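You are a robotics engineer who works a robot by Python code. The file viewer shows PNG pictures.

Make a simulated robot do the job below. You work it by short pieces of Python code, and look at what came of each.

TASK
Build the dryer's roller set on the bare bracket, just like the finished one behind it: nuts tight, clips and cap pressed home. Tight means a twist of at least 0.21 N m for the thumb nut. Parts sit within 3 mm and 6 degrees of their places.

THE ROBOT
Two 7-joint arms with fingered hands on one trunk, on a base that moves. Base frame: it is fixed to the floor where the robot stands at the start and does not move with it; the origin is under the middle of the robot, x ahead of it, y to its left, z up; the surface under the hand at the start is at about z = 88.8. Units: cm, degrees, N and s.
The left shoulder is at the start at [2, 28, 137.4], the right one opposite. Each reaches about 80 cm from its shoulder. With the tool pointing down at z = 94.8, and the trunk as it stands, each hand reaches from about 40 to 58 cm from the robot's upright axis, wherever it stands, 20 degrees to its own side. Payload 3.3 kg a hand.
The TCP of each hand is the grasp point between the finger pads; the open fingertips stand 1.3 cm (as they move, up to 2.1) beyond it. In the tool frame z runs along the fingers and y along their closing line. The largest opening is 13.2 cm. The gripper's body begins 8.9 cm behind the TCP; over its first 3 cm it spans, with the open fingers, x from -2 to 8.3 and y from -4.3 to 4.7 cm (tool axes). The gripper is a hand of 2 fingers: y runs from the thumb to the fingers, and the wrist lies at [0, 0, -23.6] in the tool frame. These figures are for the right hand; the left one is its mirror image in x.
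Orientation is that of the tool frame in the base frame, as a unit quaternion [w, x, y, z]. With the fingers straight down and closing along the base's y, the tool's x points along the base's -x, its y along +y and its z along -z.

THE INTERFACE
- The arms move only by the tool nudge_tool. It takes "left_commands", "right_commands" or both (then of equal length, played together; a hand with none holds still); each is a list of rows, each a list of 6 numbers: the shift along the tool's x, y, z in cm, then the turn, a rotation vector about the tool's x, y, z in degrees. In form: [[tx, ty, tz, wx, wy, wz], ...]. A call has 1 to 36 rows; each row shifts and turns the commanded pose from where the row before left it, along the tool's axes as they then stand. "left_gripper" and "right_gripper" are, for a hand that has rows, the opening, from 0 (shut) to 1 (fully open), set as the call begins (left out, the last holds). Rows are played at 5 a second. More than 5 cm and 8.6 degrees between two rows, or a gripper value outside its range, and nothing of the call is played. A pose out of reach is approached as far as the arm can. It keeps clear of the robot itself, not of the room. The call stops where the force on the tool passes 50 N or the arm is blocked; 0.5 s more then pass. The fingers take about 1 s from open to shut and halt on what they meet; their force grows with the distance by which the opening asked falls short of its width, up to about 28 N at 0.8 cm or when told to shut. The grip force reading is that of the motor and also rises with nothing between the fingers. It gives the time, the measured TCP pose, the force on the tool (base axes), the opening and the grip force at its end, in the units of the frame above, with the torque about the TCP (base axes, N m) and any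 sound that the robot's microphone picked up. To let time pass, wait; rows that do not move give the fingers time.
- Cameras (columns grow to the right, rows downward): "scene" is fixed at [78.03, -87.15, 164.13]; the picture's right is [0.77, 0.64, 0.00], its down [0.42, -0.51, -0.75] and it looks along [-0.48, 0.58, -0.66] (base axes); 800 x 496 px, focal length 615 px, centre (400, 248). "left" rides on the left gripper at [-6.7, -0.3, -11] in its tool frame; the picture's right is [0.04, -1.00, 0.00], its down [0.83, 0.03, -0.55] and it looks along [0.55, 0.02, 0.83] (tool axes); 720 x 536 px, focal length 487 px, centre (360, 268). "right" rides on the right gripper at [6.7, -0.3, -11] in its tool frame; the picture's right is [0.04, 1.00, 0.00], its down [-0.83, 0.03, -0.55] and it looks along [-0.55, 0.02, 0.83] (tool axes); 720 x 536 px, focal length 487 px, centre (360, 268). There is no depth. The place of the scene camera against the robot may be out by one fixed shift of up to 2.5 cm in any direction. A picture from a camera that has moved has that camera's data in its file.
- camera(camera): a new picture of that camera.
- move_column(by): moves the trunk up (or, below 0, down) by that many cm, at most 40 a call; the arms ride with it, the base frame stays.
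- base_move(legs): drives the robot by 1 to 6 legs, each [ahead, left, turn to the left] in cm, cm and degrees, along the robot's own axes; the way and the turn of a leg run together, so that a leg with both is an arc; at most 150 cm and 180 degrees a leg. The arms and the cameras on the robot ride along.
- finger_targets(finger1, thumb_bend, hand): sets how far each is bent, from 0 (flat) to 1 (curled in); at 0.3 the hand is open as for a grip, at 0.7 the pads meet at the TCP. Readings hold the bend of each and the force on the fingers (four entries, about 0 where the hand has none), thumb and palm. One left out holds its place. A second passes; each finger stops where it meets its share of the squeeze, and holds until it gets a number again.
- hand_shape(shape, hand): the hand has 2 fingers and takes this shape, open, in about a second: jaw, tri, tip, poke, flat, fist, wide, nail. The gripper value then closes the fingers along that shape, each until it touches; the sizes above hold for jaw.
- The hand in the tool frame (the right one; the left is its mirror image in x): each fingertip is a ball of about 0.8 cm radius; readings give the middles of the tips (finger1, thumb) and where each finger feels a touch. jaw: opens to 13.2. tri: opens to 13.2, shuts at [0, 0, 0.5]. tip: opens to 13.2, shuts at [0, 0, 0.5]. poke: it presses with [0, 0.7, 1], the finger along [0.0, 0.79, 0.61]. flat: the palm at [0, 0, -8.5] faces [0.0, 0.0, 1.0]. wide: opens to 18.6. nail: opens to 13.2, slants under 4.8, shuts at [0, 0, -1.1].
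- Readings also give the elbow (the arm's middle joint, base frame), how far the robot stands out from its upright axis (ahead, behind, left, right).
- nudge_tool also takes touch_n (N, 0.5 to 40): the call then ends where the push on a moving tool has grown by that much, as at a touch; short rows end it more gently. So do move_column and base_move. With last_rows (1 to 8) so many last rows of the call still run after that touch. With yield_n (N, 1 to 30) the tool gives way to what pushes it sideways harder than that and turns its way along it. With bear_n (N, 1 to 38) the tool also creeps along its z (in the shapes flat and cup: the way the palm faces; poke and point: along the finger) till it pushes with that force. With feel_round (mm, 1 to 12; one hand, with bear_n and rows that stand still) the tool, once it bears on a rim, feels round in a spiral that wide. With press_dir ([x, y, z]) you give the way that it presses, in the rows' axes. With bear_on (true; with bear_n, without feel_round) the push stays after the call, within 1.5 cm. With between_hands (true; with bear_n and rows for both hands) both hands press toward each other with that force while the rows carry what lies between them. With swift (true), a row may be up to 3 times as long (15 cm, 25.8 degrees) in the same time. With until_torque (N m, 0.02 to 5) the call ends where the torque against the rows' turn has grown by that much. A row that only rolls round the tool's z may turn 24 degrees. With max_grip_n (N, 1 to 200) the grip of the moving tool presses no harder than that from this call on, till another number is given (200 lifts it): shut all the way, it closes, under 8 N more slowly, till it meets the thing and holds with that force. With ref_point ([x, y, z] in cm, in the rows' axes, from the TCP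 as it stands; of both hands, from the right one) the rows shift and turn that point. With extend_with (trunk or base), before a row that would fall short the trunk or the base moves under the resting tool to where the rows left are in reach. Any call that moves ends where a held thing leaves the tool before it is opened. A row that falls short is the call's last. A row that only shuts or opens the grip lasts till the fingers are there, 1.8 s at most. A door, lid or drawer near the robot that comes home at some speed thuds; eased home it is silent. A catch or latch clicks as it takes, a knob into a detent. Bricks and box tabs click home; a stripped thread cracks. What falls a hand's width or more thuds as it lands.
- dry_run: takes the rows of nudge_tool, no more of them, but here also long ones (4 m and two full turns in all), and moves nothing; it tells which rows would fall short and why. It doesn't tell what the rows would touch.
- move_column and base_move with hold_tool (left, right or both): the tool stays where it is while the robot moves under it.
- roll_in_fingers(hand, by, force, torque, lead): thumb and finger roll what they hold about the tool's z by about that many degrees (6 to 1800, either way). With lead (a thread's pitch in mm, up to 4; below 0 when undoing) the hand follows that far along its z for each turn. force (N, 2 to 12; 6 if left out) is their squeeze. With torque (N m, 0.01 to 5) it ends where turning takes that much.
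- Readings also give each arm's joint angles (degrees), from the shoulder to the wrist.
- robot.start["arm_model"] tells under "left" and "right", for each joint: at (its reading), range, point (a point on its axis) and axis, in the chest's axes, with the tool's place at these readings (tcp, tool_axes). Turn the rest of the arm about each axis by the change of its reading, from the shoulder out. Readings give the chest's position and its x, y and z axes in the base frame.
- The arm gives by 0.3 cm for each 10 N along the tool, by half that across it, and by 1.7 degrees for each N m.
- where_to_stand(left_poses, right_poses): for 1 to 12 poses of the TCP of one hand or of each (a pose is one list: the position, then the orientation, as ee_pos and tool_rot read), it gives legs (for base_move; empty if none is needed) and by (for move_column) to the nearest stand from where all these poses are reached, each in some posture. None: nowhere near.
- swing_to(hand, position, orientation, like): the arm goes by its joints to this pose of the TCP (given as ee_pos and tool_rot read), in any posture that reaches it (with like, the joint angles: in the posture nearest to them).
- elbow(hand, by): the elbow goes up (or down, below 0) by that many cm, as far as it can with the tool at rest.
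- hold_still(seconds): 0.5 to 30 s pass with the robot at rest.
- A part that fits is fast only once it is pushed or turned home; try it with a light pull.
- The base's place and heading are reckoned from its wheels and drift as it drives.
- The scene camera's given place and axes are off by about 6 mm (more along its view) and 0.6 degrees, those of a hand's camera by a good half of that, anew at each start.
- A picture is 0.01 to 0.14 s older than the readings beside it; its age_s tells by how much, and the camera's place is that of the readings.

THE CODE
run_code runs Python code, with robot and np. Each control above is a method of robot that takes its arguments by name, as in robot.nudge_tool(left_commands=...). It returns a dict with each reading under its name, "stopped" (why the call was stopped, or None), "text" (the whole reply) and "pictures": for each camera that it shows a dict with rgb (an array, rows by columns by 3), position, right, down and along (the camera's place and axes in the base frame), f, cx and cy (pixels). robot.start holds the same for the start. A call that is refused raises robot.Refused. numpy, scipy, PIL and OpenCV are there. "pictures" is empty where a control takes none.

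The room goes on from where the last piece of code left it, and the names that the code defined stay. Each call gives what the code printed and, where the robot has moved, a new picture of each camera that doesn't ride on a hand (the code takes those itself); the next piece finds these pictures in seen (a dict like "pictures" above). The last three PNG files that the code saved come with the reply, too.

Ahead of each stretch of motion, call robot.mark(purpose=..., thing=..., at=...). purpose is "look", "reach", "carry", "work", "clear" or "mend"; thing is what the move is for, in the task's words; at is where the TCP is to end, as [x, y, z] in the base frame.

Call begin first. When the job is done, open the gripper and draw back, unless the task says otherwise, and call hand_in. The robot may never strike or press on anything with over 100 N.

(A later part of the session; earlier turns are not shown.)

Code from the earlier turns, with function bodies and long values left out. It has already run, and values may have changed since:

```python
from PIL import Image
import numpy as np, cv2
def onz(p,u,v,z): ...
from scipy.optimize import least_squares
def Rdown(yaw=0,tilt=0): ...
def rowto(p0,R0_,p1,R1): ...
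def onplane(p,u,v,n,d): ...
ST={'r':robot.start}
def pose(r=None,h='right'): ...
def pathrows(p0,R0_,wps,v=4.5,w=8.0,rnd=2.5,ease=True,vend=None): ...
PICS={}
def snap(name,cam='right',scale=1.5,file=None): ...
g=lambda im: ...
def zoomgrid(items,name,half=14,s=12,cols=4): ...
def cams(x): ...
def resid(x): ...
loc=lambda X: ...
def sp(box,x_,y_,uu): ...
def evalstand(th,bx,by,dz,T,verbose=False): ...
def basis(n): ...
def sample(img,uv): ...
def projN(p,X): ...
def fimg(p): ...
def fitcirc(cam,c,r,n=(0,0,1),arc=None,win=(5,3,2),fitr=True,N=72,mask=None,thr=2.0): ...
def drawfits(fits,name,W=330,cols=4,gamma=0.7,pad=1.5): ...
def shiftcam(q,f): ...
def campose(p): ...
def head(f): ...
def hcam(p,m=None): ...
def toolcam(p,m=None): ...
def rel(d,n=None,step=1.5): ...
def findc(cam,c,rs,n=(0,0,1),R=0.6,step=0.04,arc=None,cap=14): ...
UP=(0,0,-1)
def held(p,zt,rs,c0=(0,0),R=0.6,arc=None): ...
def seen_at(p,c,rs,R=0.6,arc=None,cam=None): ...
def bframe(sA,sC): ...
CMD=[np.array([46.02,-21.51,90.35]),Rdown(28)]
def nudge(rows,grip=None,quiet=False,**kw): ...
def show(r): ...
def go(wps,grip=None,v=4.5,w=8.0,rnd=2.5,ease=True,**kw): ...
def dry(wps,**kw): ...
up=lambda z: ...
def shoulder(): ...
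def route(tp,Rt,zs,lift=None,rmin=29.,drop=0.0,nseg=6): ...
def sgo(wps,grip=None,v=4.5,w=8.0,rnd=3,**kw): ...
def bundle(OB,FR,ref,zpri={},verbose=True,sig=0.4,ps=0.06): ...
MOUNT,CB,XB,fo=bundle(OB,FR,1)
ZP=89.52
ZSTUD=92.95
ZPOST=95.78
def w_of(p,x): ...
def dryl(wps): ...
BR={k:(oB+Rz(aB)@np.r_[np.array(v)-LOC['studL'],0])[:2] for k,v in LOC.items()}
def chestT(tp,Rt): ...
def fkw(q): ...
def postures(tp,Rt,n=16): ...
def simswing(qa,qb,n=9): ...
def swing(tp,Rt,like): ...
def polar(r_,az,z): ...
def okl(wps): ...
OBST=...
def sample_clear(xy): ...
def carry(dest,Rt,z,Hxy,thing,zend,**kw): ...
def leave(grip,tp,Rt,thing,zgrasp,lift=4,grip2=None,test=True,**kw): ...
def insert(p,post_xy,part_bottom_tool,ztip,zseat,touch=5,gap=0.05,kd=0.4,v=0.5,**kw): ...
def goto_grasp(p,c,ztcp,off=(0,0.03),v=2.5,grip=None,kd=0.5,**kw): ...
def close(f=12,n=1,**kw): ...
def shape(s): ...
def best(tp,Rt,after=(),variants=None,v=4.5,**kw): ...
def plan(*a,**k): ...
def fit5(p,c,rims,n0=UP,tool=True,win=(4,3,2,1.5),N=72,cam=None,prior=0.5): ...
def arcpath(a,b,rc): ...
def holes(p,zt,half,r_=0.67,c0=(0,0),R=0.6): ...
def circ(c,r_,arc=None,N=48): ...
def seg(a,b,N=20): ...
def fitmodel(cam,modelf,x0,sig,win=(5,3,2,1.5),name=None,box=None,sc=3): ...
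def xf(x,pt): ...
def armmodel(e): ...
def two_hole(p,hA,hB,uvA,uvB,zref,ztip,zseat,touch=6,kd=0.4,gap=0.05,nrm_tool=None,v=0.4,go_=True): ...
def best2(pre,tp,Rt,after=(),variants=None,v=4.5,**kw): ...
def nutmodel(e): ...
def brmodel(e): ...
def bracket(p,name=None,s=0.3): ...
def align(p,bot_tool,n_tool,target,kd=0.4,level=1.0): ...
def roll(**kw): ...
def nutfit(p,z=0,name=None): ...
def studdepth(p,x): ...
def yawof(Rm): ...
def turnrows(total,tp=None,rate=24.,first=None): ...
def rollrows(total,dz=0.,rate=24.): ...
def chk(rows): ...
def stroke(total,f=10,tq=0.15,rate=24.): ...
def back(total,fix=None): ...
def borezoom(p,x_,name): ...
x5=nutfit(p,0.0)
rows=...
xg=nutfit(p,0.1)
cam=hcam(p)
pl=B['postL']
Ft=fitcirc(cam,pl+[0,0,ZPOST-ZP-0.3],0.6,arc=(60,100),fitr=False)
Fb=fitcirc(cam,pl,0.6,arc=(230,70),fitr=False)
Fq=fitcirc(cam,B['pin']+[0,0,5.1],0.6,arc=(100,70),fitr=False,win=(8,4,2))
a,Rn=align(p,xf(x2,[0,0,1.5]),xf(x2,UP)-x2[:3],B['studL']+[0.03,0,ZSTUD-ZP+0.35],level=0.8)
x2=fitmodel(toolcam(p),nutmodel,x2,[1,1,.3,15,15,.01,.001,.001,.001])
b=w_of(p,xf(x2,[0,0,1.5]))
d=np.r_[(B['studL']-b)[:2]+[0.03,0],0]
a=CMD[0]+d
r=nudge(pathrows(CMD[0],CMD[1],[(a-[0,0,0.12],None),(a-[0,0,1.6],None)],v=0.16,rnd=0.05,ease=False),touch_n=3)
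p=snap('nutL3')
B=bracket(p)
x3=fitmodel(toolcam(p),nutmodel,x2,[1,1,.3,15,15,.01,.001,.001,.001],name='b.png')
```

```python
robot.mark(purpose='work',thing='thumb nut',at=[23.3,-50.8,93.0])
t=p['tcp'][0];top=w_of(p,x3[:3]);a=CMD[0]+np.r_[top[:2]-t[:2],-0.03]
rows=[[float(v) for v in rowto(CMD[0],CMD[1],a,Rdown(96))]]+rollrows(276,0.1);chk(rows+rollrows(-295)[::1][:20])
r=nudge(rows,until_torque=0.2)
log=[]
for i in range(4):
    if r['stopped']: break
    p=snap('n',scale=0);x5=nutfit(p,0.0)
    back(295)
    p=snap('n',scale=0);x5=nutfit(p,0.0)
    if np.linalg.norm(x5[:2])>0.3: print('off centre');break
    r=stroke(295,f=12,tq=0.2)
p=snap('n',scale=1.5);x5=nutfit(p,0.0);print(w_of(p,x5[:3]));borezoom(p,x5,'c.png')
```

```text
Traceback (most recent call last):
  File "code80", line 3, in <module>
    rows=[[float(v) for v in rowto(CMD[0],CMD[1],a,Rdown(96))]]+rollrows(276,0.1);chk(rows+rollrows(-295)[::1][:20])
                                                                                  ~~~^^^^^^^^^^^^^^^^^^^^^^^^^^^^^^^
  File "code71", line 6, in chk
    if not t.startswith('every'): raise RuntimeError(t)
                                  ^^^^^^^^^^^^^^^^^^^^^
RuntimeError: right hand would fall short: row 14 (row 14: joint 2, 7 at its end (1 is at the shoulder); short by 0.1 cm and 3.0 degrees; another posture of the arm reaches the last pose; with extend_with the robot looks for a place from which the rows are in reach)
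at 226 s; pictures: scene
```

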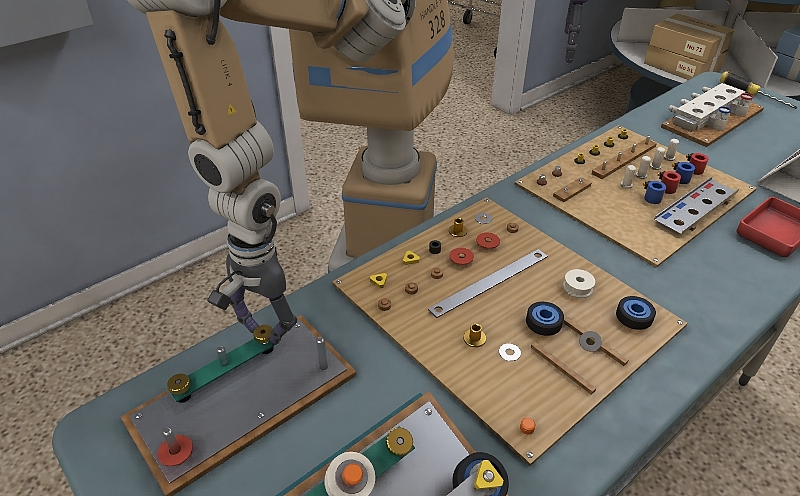

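```python
rows=[[float(v) for v in rowto(CMD[0],CMD[1],a,Rdown(96))]]+rollrows(251,0.09);chk(rows+rollrows(-295))
r=nudge(rows,until_torque=0.2)
for i in range(4):
    if r['stopped']: break
    p=snap('n',scale=0);x5=nutfit(p,0.0)
    back(295)
    p=snap('n',scale=0);x5=nutfit(p,0.0)
    if np.linalg.norm(x5[:2])>0.3: print('off centre');break
    r=stroke(295,f=12,tq=0.2)
p=snap('n',scale=1.5);x5=nutfit(p,0.0);print(w_of(p,x5[:3]));borezoom(p,x5,'c.png')
```

```text
t 228.8 stop None p [ 23.19 -51.06  93.57] yaw -155.4 zax [0.006, -0.007] F [-0.1, -2.5, 0.8] M [-0.06, 0.01, 0.03] w 2.42 g 9.7 q [55, 139, -125, 123, -26, -3, 156]
   dev [-0.16 -0.16  0.1 ]
  model [-0.08  0.13 -0.02  1.38 -0.37 -0.    1.42  1.47  0.91] inliers 0.83
t 233.0 stop None p [ 23.27 -50.93  93.57] yaw 140.2 zax [-0.001, -0.002] F [-0.2, 0.3, -0.3] M [-0.01, 0.02, 0.0] w 3.89 g 0.1 q [26, 125, -127, 123, 6, -2, -132]
   dev [-0.04  0.01  0.07]
  model [ 0.04  0.16  0.02  0.18 -0.96 -0.    1.42  1.47  0.91] inliers 0.91
t 234.4 stop None p [ 23.27 -50.88  93.41] yaw 140.1 zax [-0.001, -0.002] F [-0.5, -0.7, -0.1] M [-0.03, 0.05, 0.03] w 2.64 g 11.6 q [26, 125, -127, 123, 6, -2, -132]
   dev [-0.03  0.06 -0.1 ]
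   tips [[0.01, 2.07, 0.53], [0.01, -1.89, 0.44]] [9.9, 0.1, 0.0, 0.1, 9.4, 0.1]
t 237.6 stop None p [ 23.07 -51.01  93.4 ] yaw -155.2 zax [0.003, -0.005] F [-2.3, -1.6, 0.2] M [-0.05, -0.02, 0.01] w 2.52 g 12.3 q [54, 139, -126, 122, -25, -3, 156]
   dev [-0.22 -0.09  0.01]
  model [-0.04  0.18 -0.02  1.08 -0.03 -0.    1.42  1.47  0.91] inliers 0.90
t 241.7 stop None p [ 23.31 -50.84  93.27] yaw 140.2 zax [-0.004, -0.001] F [0.1, -0.9, -0.7] M [0.01, -0.01, -0.03] w 3.76 g 0.1 q [25, 124, -127, 123, 7, -2, -132]
   dev [ 0.07  0.1  -0.12]
  model [ 0.08  0.09 -0.14  0.49 -0.78 -0.    1.42  1.47  0.91] inliers 0.92
t 243.2 stop None p [ 23.29 -50.84  93.24] yaw 140.0 zax [-0.002, 0.001] F [-1.1, -1.3, -0.8] M [-0.01, 0.02, 0.02] w 2.61 g 6.1 q [25, 124, -127, 123, 7, -2, -132]
   dev [ 0.04  0.08 -0.12]
   tips [[0.01, 2.24, 0.52], [0.02, -1.99, 0.43]] [5.3, 0.1, 0.0, 0.1, 4.0, 0.1]
t 246.4 stop None p [ 23.14 -50.96  93.16] yaw -155.3 zax [0.002, -0.008] F [-2.4, -3.6, -0.4] M [-0.05, -0.01, 0.01] w 2.47 g 11.7 q [55, 139, -126, 123, -26, -4, 156]
   dev [-0.12 -0.06 -0.07]
  model [ 0.09  0.11 -0.1   1.29  0.48  0.    1.42  1.47  0.91] inliers 0.86
t 251.3 stop None p [ 23.31 -50.86  93.16] yaw 140.1 zax [-0.003, -0.003] F [-0.2, -0.5, 0.2] M [-0.02, 0.01, -0.04] w 3.78 g 0.1 q [26, 124, -127, 123, 6, -2, -132]
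   dev [ 0.08  0.05 -0.05]
  model [ 0.05  0.09 -0.12  0.27 -0.23 -0.    1.42  1.47  0.91] inliers 0.93
t 252.7 stop None p [ 23.2  -50.9   93.28] yaw 139.9 zax [-0.004, -0.001] F [-2.0, 1.5, -0.3] M [-0.01, 0.02, -0.01] w 2.42 g 12.1 q [26, 124, -127, 123, 6, -2, -132]
   dev [-0.05  0.    0.08]
   tips [[0.03, 1.99, 0.53], [-0.01, -1.92, 0.34]] [11.1, 0.0, 0.0, 0.0, 10.1, 0.0]
t 255.8 stop None p [ 23.28 -50.91  92.98] yaw -155.2 zax [0.007, -0.003] F [-0.3, -4.3, 0.4] M [-0.03, -0.01, 0.02] w 2.43 g 12.3 q [55, 139, -126, 122, -26, -3, 155]
   dev [ 0.04 -0.01 -0.14]
  model [-0.15  0.08 -0.11  1.26  0.08  0.    1.42  1.47  0.91] inliers 0.77
t 260.3 stop None p [ 23.21 -50.88  93.14] yaw 140.1 zax [-0.003, -0.001] F [-0.4, 0.1, -0.5] M [-0.03, 0.02, -0.02] w 3.72 g 0.0 q [26, 124, -127, 123, 6, -2, -132]
   dev [-0.04  0.02  0.06]
  model [ 0.09  0.1  -0.11  0.23 -0.32  0.    1.42  1.47  0.91] inliers 0.86
t 261.4 stop None p [ 23.22 -50.86  93.05] yaw 140.0 zax [-0.001, -0.002] F [-0.8, -0.6, 0.4] M [0.0, -0.02, -0.01] w 2.6 g 12.4 q [26, 124, -128, 123, 6, -2, -132]
   dev [-0.02  0.04 -0.05]
   tips [[-0.02, 2.11, 0.5], [-0.07, -1.9, 0.36]] [9.0, 0.0, 0.0, 0.1, 8.2, 0.0]
t 264.6 stop None p [ 23.25 -50.96  93.01] yaw -155.2 zax [0.001, -0.006] F [-1.8, -2.3, 1.2] M [-0.04, -0.05, 0.14] w 2.52 g 11.8 q [55, 139, -126, 122, -26, -4, 156]
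   dev [ 0.02 -0.07  0.03]
  model [-0.11  0.1  -0.07  1.12  0.    0.    1.42  1.47  0.91] inliers 0.93
[ 23.19 -51.1   93.08]
depth scale (y px in zoom): {0: 518, 0.1: 489, 0.2: 460, 0.3: 432, 0.4: 403, 0.6: 348}
at 265 s; pictures: scene, n.png, c.png
```

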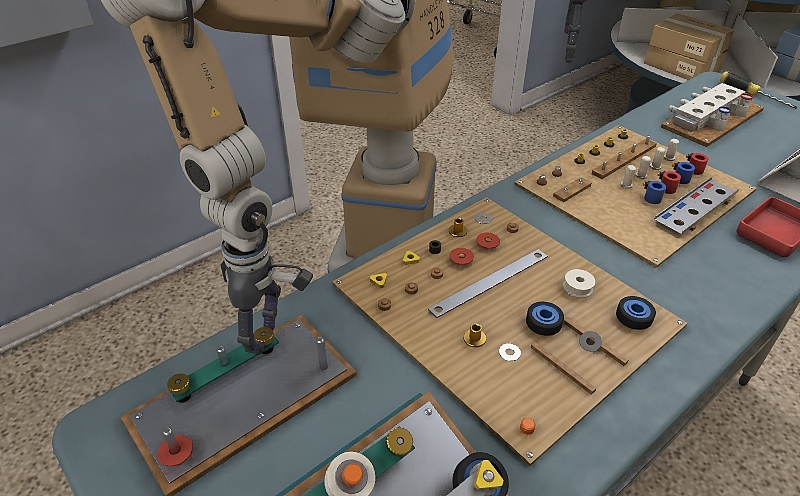

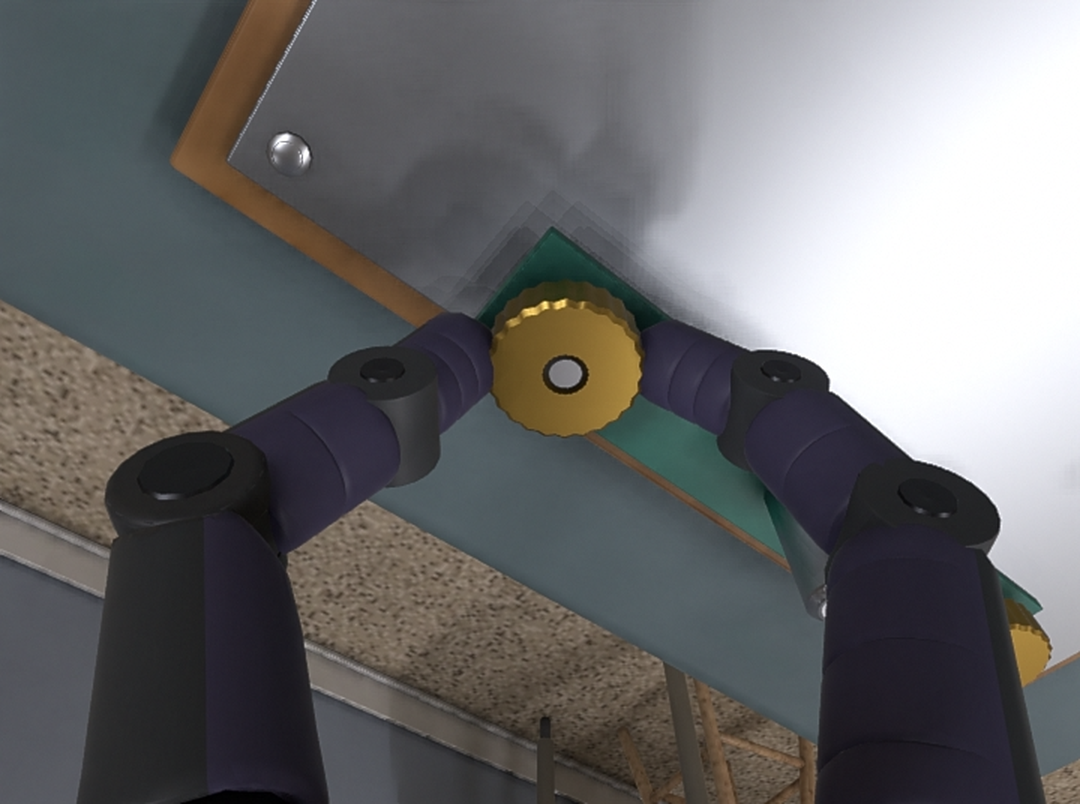

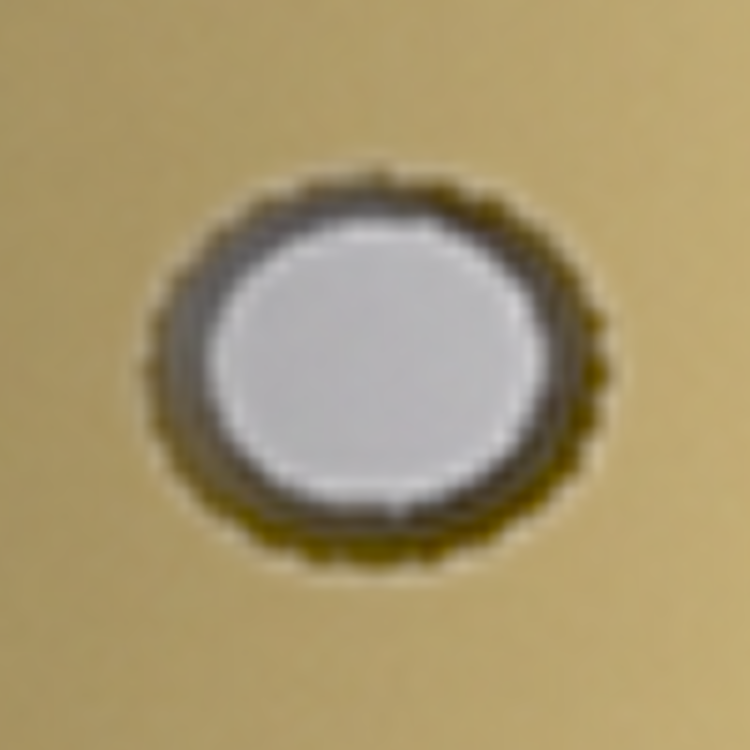

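```python
back(200)
p=snap('nA',scale=0);x5=nutfit(p,0.0)
r=close(22);m0=r['right_wrist_torque'][2];y0=yawof(pose()[1]);snap('nA',scale=0)
r=nudge([[0,0,0.0,0,0,2.5]]*24,until_torque=0.35-min(m0,0));print('turned',y0-yawof(pose()[1]))
p=snap('n',scale=0)
out=Image.new('RGB',(1400,700))
for i,k in enumerate(('nA','n')): out.paste(Image.fromarray(PICS[k]['rgb']).crop((300,170,440,310)).resize((700,700),Image.BICUBIC),(700*i,0))
out.save('a.png')
```

```text
t 267.9 stop None p [ 23.19 -50.88  93.17] yaw 45.2 zax [-0.003, 0.001] F [0.1, 0.6, 0.4] M [0.02, 0.0, -0.02] w 3.71 g 0.1 q [35, 128, -128, 122, -3, -2, -40]
   dev [-0.05  0.03  0.18]
  model [-0.08 -0.24 -0.02 -0.12 -1.02  0.    1.42  1.47  0.91] inliers 0.95
t 269.2 stop None p [ 23.32 -50.98  92.97] yaw 44.8 zax [-0.004, -0.002] F [-0.4, -1.6, 0.2] M [0.0, 0.0, -0.09] w 2.57 g 22.3 q [35, 128, -128, 123, -3, -2, -39]
   dev [ 0.09 -0.08 -0.06]
   tips [[-0.03, 1.69, 0.42], [0.02, -2.26, 0.36]] [19.1, 0.0, 0.0, 0.1, 20.4, 0.1]
t 274.4 stop None p [ 23.33 -50.96  93.04] yaw -14.5 zax [0.006, -0.001] F [2.5, -1.3, 1.6] M [0.0, -0.01, 0.28] w 2.57 g 21.8 q [42, 131, -128, 123, -9, -2, 18]
   dev [ 0.08 -0.04  0.02]
turned 59.24989392628635
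at 274 s; pictures: scene, a.png
```

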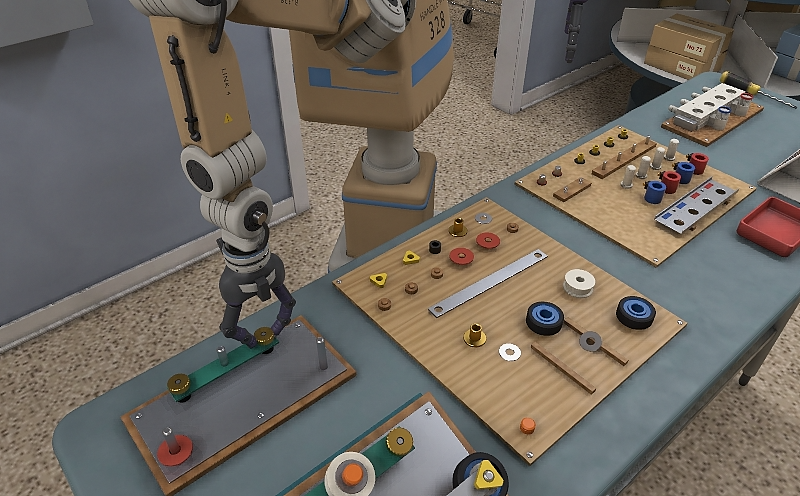

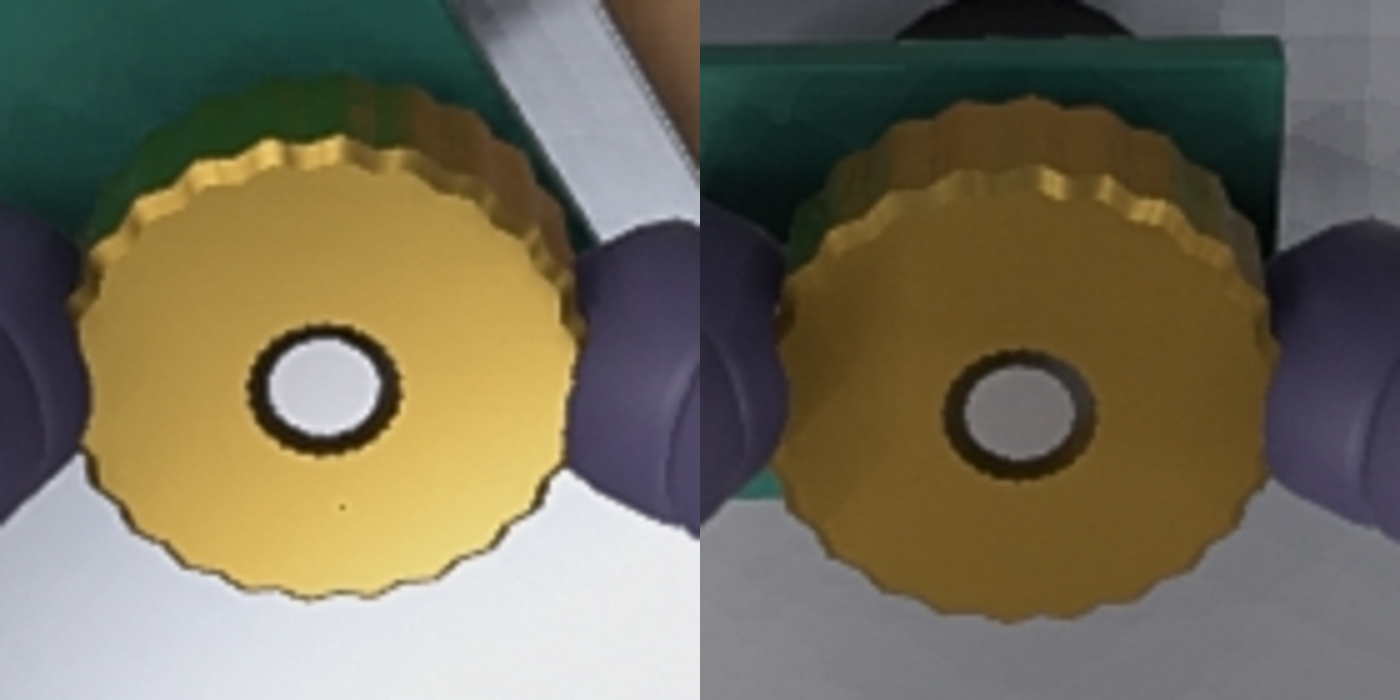

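```python
OBST['studL']=[*BR['studL'],1.5,93.1]
cam=CB['sp2h2'];Ff=fitcirc(cam,onz(cam,243/1.5,123/1.5,89.15),1.8,arc=(200,90),win=(10,6,3,2));print(Ff['c'],Ff['r'])
zz=least_squares(lambda z:(onz(cam,200/1.5,158/1.5,z[0])-Ff['c'])[:2],[91.4]).x[0];Ft=fitcirc(cam,np.r_[Ff['c'][:2],zz],0.82,win=(6,3,2));print(zz,Ft['c'],Ft['r'])
drawfits([('b',[Ff,Ft])],'a.png',W=600)
c=Ff['c'];OBST.pop('bushB')
leave(0.30,[c[0],c[1],94.6],Rdown(25),'brass bushing',90.8,lift=4)
p=snap('bushBh')
```

```text
[ 47.   -28.7   89.15] 1.8306559433797824
91.43869934594986 [ 47.07 -28.82  91.44] 0.7874322632038212
route r 29 zlo 95 rows 11 zmax 98.5
t 278.1 stop None p [ 47.23 -28.53  94.46] yaw 24.7 zax [0.004, -0.001] F [0.3, -0.7, -0.4] M [-0.01, 0.0, -0.03] w 4.19 g 0.1 q [27, 83, -38, 123, -83, -12, 39]
   dev [ 0.29  0.11 -0.14]
at 278 s; pictures: scene, a.png, bushBh.png
```

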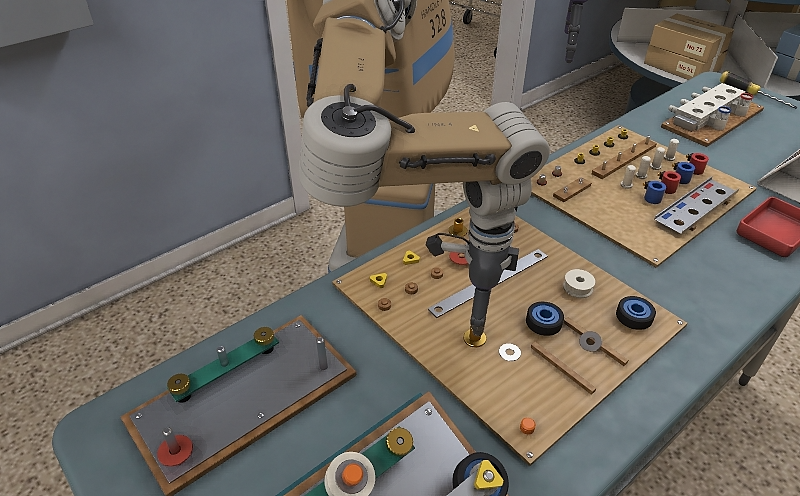

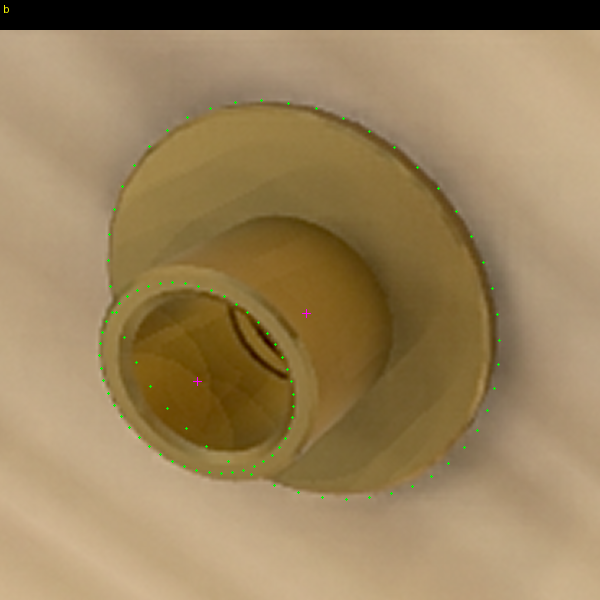

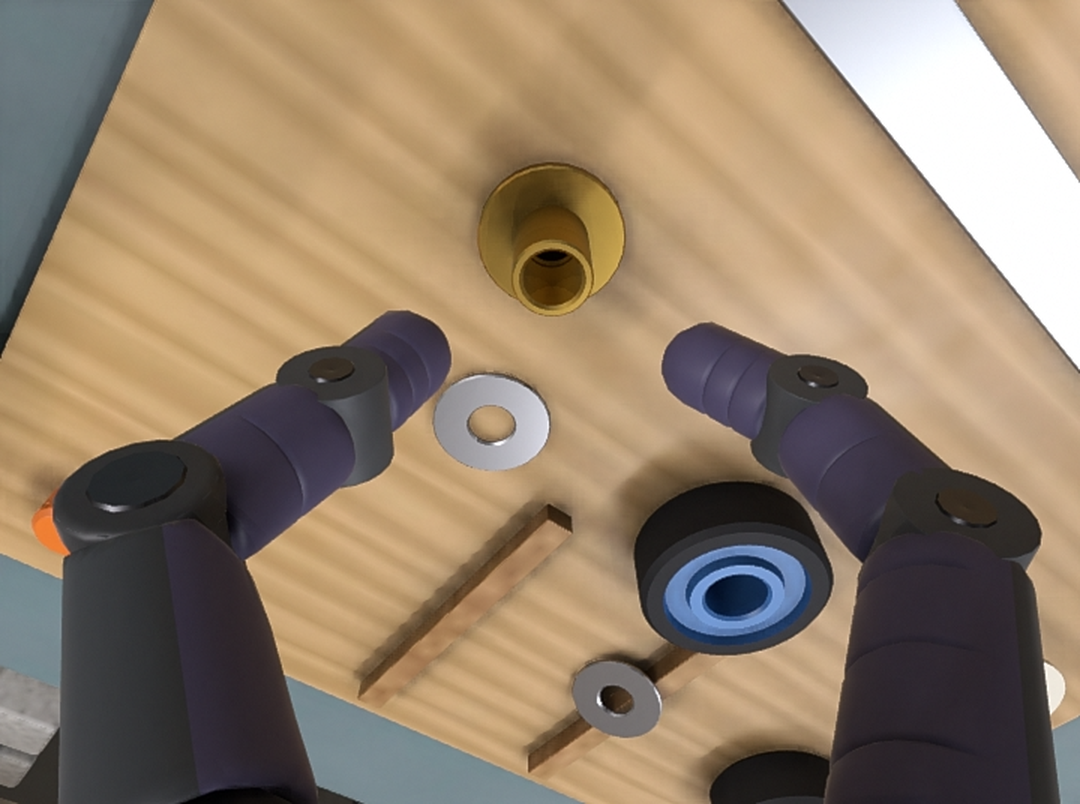

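```python
def bushmodel(e):   # origin: bottom centre; z down
    rf,tf,rs,h,ri=e
    return [circ([0,0,0],rf,(0,75),72),circ([0,0,-tf],rf,(110,28),72),circ([0,0,-tf],rf,(250,28),72),circ([0,0,-h],rs),circ([0,0,-h],ri),circ([0,0,-tf],rs,(0,70))]
p=PICS['bushBh'];tc=toolcam(p);zb=p['tcp'][0][2]-88.8
c0=findc(tc,[0,0,zb-0.35],[1.8],n=UP,R=0.8);print(c0)
xb0=fitmodel(tc,bushmodel,[c0[0],c0[1],zb,0,0,0,1.8,0.4,0.87,2.75,0.7],[1,1,.02,.2,.2,.01,.1,.1,.1,.4,.1],win=(8,5,3,2,1.5),name='b.png')
```

```text
[ 0.4  -0.16  5.31]
  model [ 0.36 -0.14  5.66  0.13  0.01 -0.    1.76  0.34  0.71  2.67  0.71] inliers 0.85
at 278 s; pictures: b.png
```

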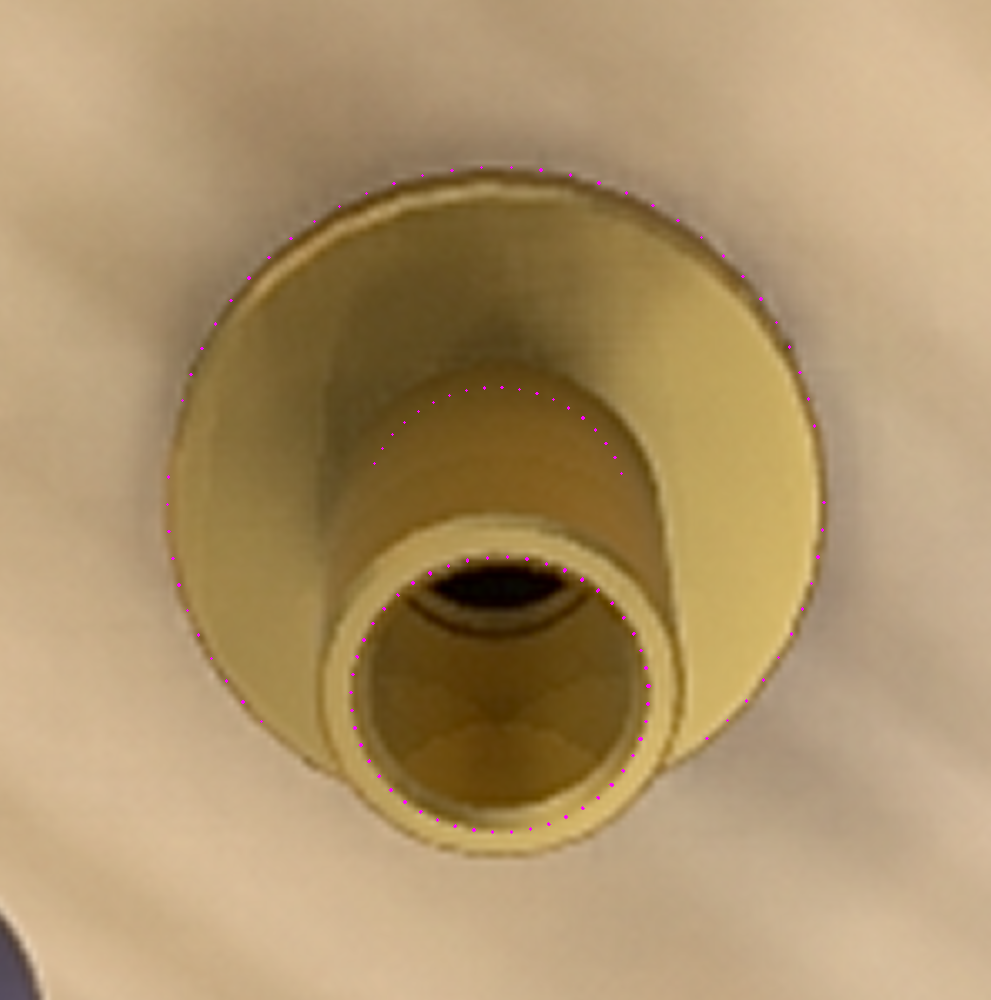

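```python
BUSH=[1.76,0.38,0.86,2.67,0.71];FIX=lambda n:[.001]*n
goto_grasp(p,w_of(p,xb0[:3]),90.75,off=(0,0.0))
def centre_close(x,f,lim=0.1):
    """last small sideways correction in the same call that shuts the fingers"""
    if np.hypot(x[0],x[1])>lim:
        nudge([[float(x[0]),float(x[1]),0,0,0,0]],quiet=True)
    return close(f)
def bushfit(p,x=None,name=None,tilt=15):
    tc=toolcam(p)
    if x is None:
        zb=p['tcp'][0][2]-88.8;c0=findc(tc,[0,0,zb],[(1.76,0,(0,75)),(0.86,2.67,None),(0.71,2.67,None)],n=UP,R=0.6);x=[*c0,0,0,0]
    return fitmodel(tc,bushmodel,[*x[:6],*BUSH],[1,1,.2,tilt,tilt,.01]+FIX(5),win=(4,3,2,1.5),name=name)
p=snap('g0',scale=0);xg=bushfit(p,tilt=1)
centre_close(xg,12,lim=0.15)
p=snap('g',scale=0);xg=bushfit(p)
OBST['postR'][2]=2.2
BR['postR']=np.array([28.25,-70.5])
carry(BR['postR'],Rdown(25),ZPOST+xg[2]+0.9,xg[:3],'brass bushing',93.4,hb=2.1,lift=3,skip=('postR',))
p=snap('pR5');B=bracket(p,'a.png');x2=bushfit(p,xg,'b.png');print(w_of(p,x2[:3]),B['postR'])
```

```text
grasp correction [-0.14 -0.23 -3.81]
t 279.1 stop None p [ 47.04 -29.    90.66] yaw 25.2 zax [0.0, 0.0] F [0.0, 0.1, 0.1] M [-0.05, -0.02, 0.03] w 4.19 g 0.1 q [22, 81, -41, 118, -76, -16, 33]
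   dev [ 0.17 -0.16 -0.09]
  model [ 0.05  0.16  1.99  0.04  0.07 -0.    1.76  0.38  0.86  2.67  0.71] inliers 0.96
t 281.3 stop None p [ 46.88 -28.85  90.62] yaw 25.2 zax [0.0, 0.0] F [0.5, 0.2, 0.3] M [-0.01, 0.01, 0.02] w 1.41 g 12.1 q [22, 81, -41, 118, -76, -17, 34]
   dev [ 0.06 -0.07 -0.09]
   tips [[-0.03, 1.53, 0.48], [0.05, -1.34, 0.33]] [9.6, 0.1, 0.1, 0.1, 9.6, 0.1]
  model [-0.04  0.06  1.95  1.17 -1.22 -0.    1.76  0.38  0.86  2.67  0.71] inliers 0.83
route r 29 zlo 95 rows 13 zmax 99.2
t 284.4 stop None p [ 28.09 -70.59  98.64] yaw 24.8 zax [0.003, -0.003] F [0.0, -0.8, -0.4] M [-0.04, 0.01, -0.01] w 1.42 g 12.2 q [44, 122, -126, 69, -15, 42, -26]
   dev [-0.15 -0.02  0.01]
  model [ 21.99 -57.79  89.56   0.01  -0.01 -11.17  -1.93  10.99  13.9   -0.96  12.98   9.93] inliers 0.18
  model [-0.04  0.05  1.88  1.45 -2.58 -0.    1.76  0.38  0.86  2.67  0.71] inliers 0.76
[ 28.11 -70.54  96.76] [ 28.22 -70.76  89.56]
at 284 s; pictures: scene, pR5.png, a.png, b.png
```

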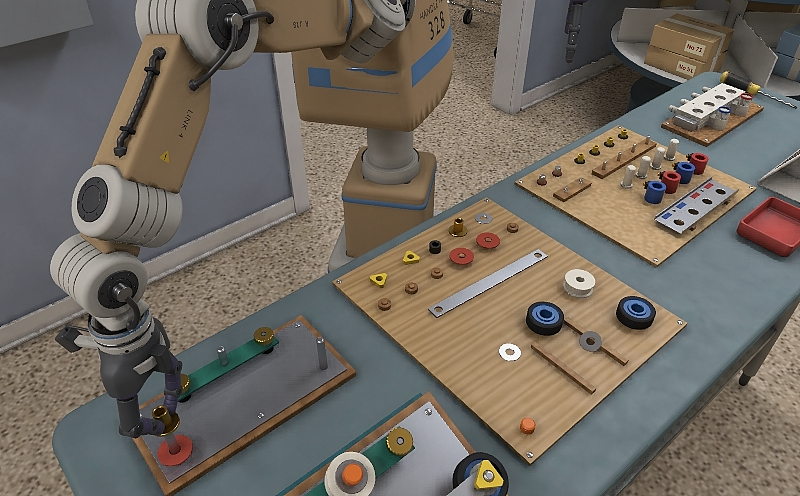

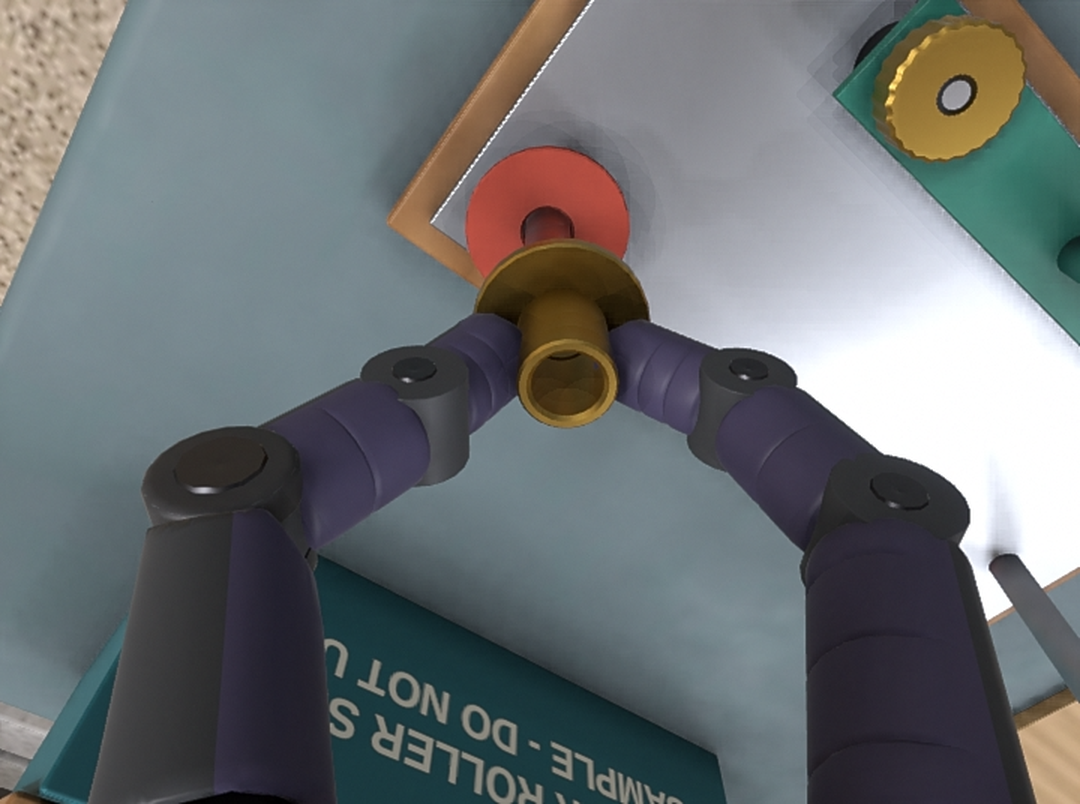

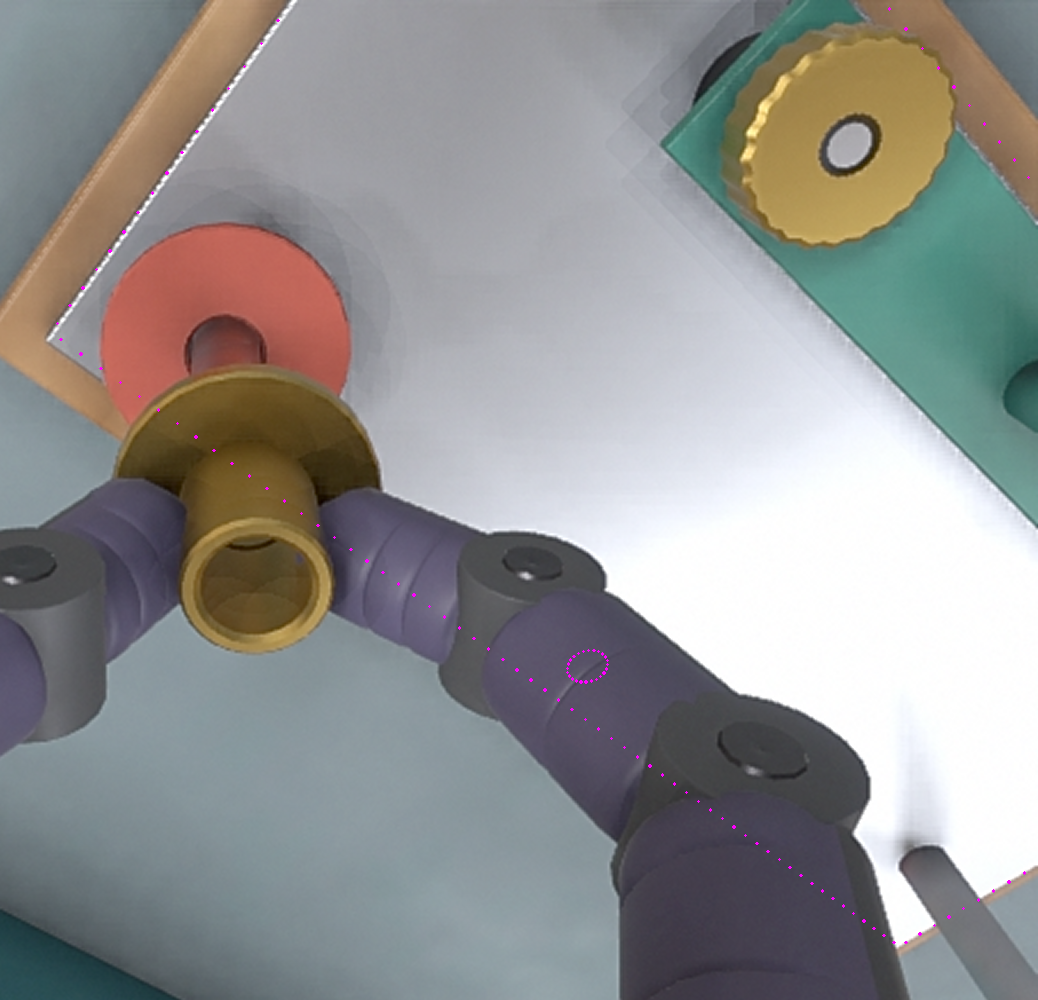

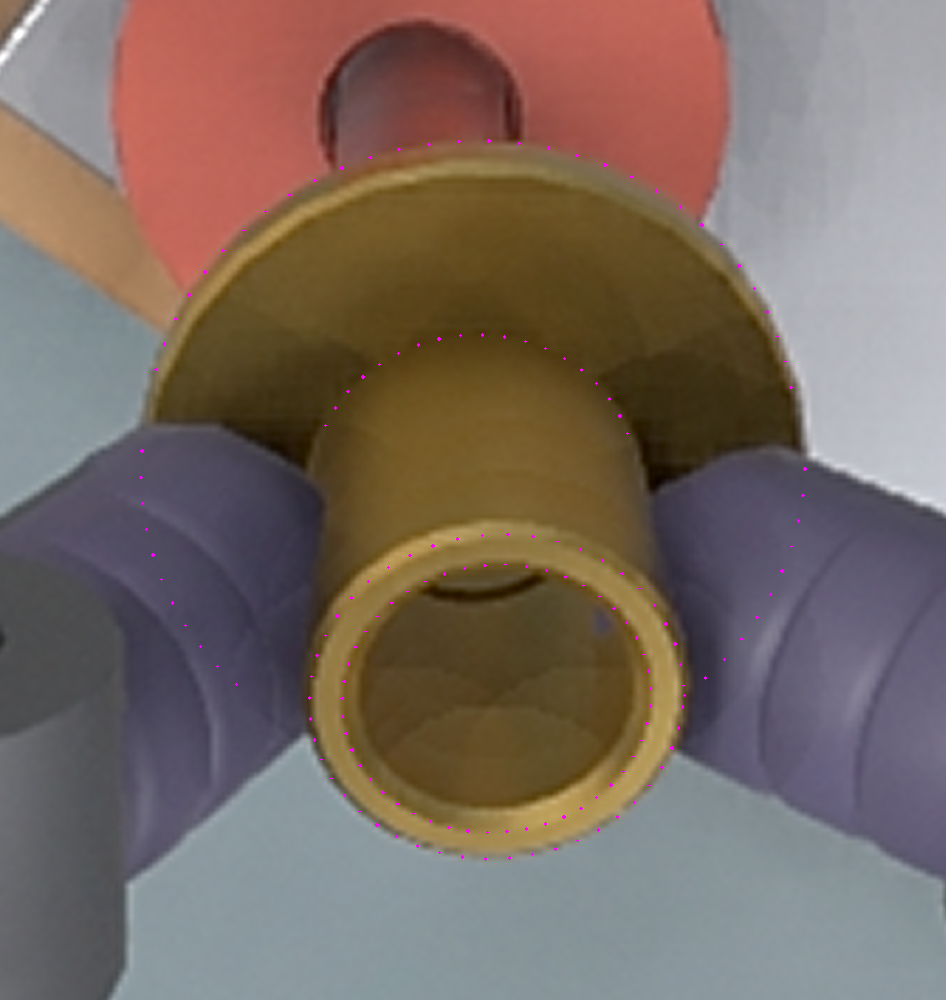

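```python
Fp=seen_at(p,np.r_[BR['postR'],91.42],[(2.2,0,(205,125)),(0.69,0,(205,100))],R=0.6);print([(F['c'],F['r'],F['n']) for F in Fp]);drawfits([('red',Fp)],'a.png',W=600,pad=1.2)
def insert2(p,post_xy,bot_tool,n_tool,ztip,zseat,touch=5,gap=0.05,level=1.0,v=0.5,kd=0.4,**kw):
    b=w_of(p,bot_tool);zmid=min(b[2],ztip+0.5)
    a,Rn=align(p,bot_tool,n_tool,np.r_[np.array(post_xy)[:2],zmid],level=level,kd=kd)
    W=[(a,Rn),(a-[0,0,zmid-zseat-gap],Rn)]
    return nudge(pathrows(CMD[0],CMD[1],W,v=v,w=1.5,rnd=0.1,ease=False),touch_n=touch,**kw)
pc=(Fp[0]['c']+Fp[1]['c'])/2
insert2(p,pc,x2[:3],xf(x2,UP)-x2[:3],ZPOST,91.42,touch=6,level=0.8)
p=snap('pR6');x3=bushfit(p,x2);print(w_of(p,x3[:3]))
```

```text
[(array([ 28.29, -70.76,  91.42]), np.float64(2.181003301127877), 0.96), (array([ 28.36, -70.72,  91.42]), np.float64(0.7195211828323547), 1.0)]
  align shift [ 0.29 -0.21 -0.49] turn [ 0.31  2.44 -0.  ]
t 287.1 stop None p [ 28.38 -70.7   93.41] yaw 24.6 zax [-0.038, 0.006] F [-1.8, 0.4, -1.1] M [-0.01, -0.03, 0.0] w 1.44 g 11.8 q [56, 113, -139, 60, -14, 42, -24]
   dev [-0.07  0.1   0.07]
  model [-0.13  0.07  1.91  0.8  -3.65 -0.    1.76  0.38  0.86  2.67  0.71] inliers 0.72
[ 28.39 -70.57  91.5 ]
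at 287 s; pictures: scene, a.png, pR6.png
```

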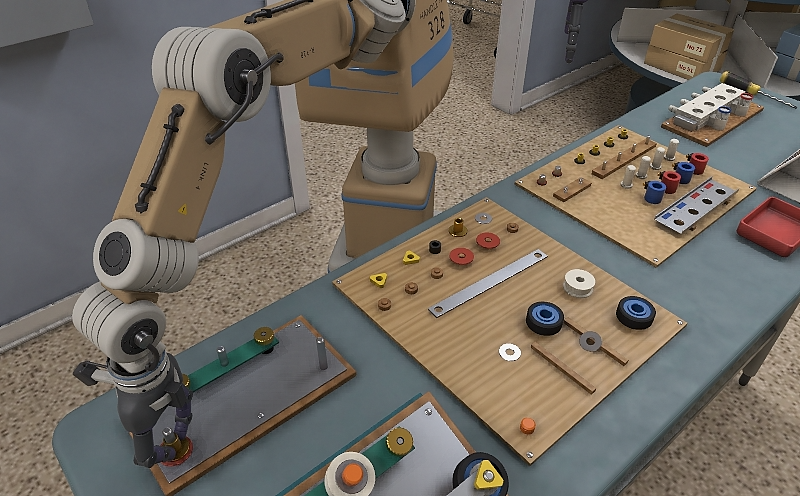

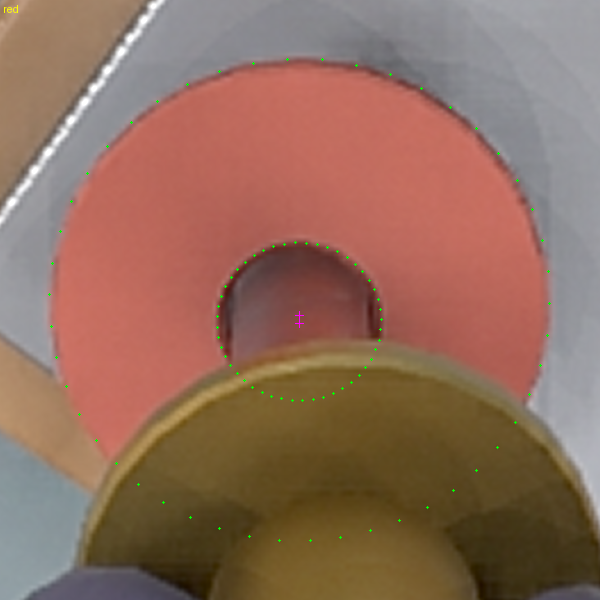

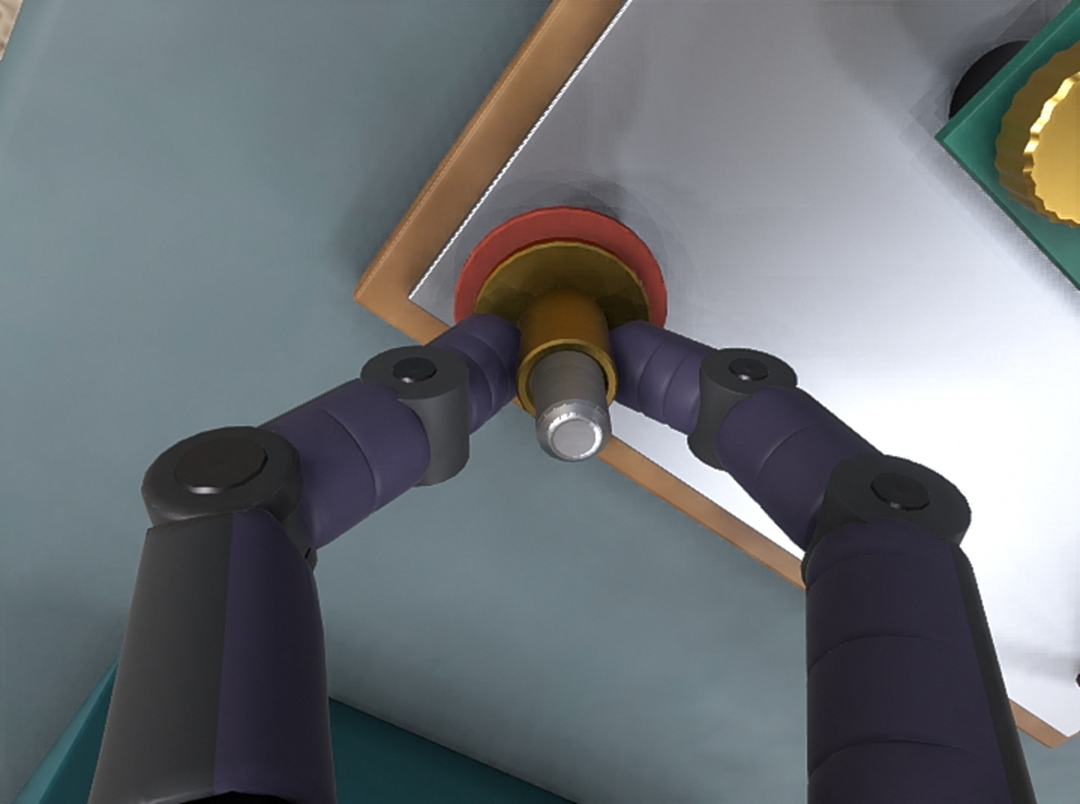

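```python
BR['postR']=np.array([28.33,-70.68])
c=XB['rolB'];OBST.pop('rolB')
leave(0.3,[c[0],c[1],94.3],Rdown(30),'roller',90.4,lift=4,grip2=0.58,test=False)
p=snap('rolBh')
def rolmodel(e):   # origin: bottom centre; z down
    ro,h,rb,rh,hh,rt=e
    return [circ([0,0,-0.15],ro,(0,70),96),circ([0,0,-h+0.15],ro,(180,60),96),circ([0,0,-hh],rb),circ([0,0,-hh],rh),circ([0,0,-h],rt,N=72)]
tc=toolcam(p);zb=p['tcp'][0][2]-88.8
c0=findc(tc,[0,0,zb-2.13],[0.93],n=UP,R=0.8);print(c0)
xr0=fitmodel(tc,rolmodel,[c0[0],c0[1],zb,0,0,0,3.0,2.2,0.93,1.45,2.15,2.25],[1,1,.02,.2,.2,.01,.1,.1,.1,.1,.1,.1],win=(6,4,3,2,1.5),name='b.png')
```

```text
route r 29 zlo 95 rows 19 zmax 98.5
t 293.3 stop None p [64.51 -8.61 94.11] yaw 30.0 zax [-0.002, 0.001] F [-0.4, -0.3, -0.2] M [0.02, -0.01, -0.01] w 7.58 g 0.0 q [93, 31, -115, 59, -70, 14, 28]
   dev [-0.25 -0.09 -0.28]
[-0.16 -0.08  3.18]
  model [-0.13 -0.08  5.31  0.02  0.03 -0.    2.86  2.17  0.93  1.4   2.13  2.19] inliers 0.98
at 293 s; pictures: scene, rolBh.png, b.png
```

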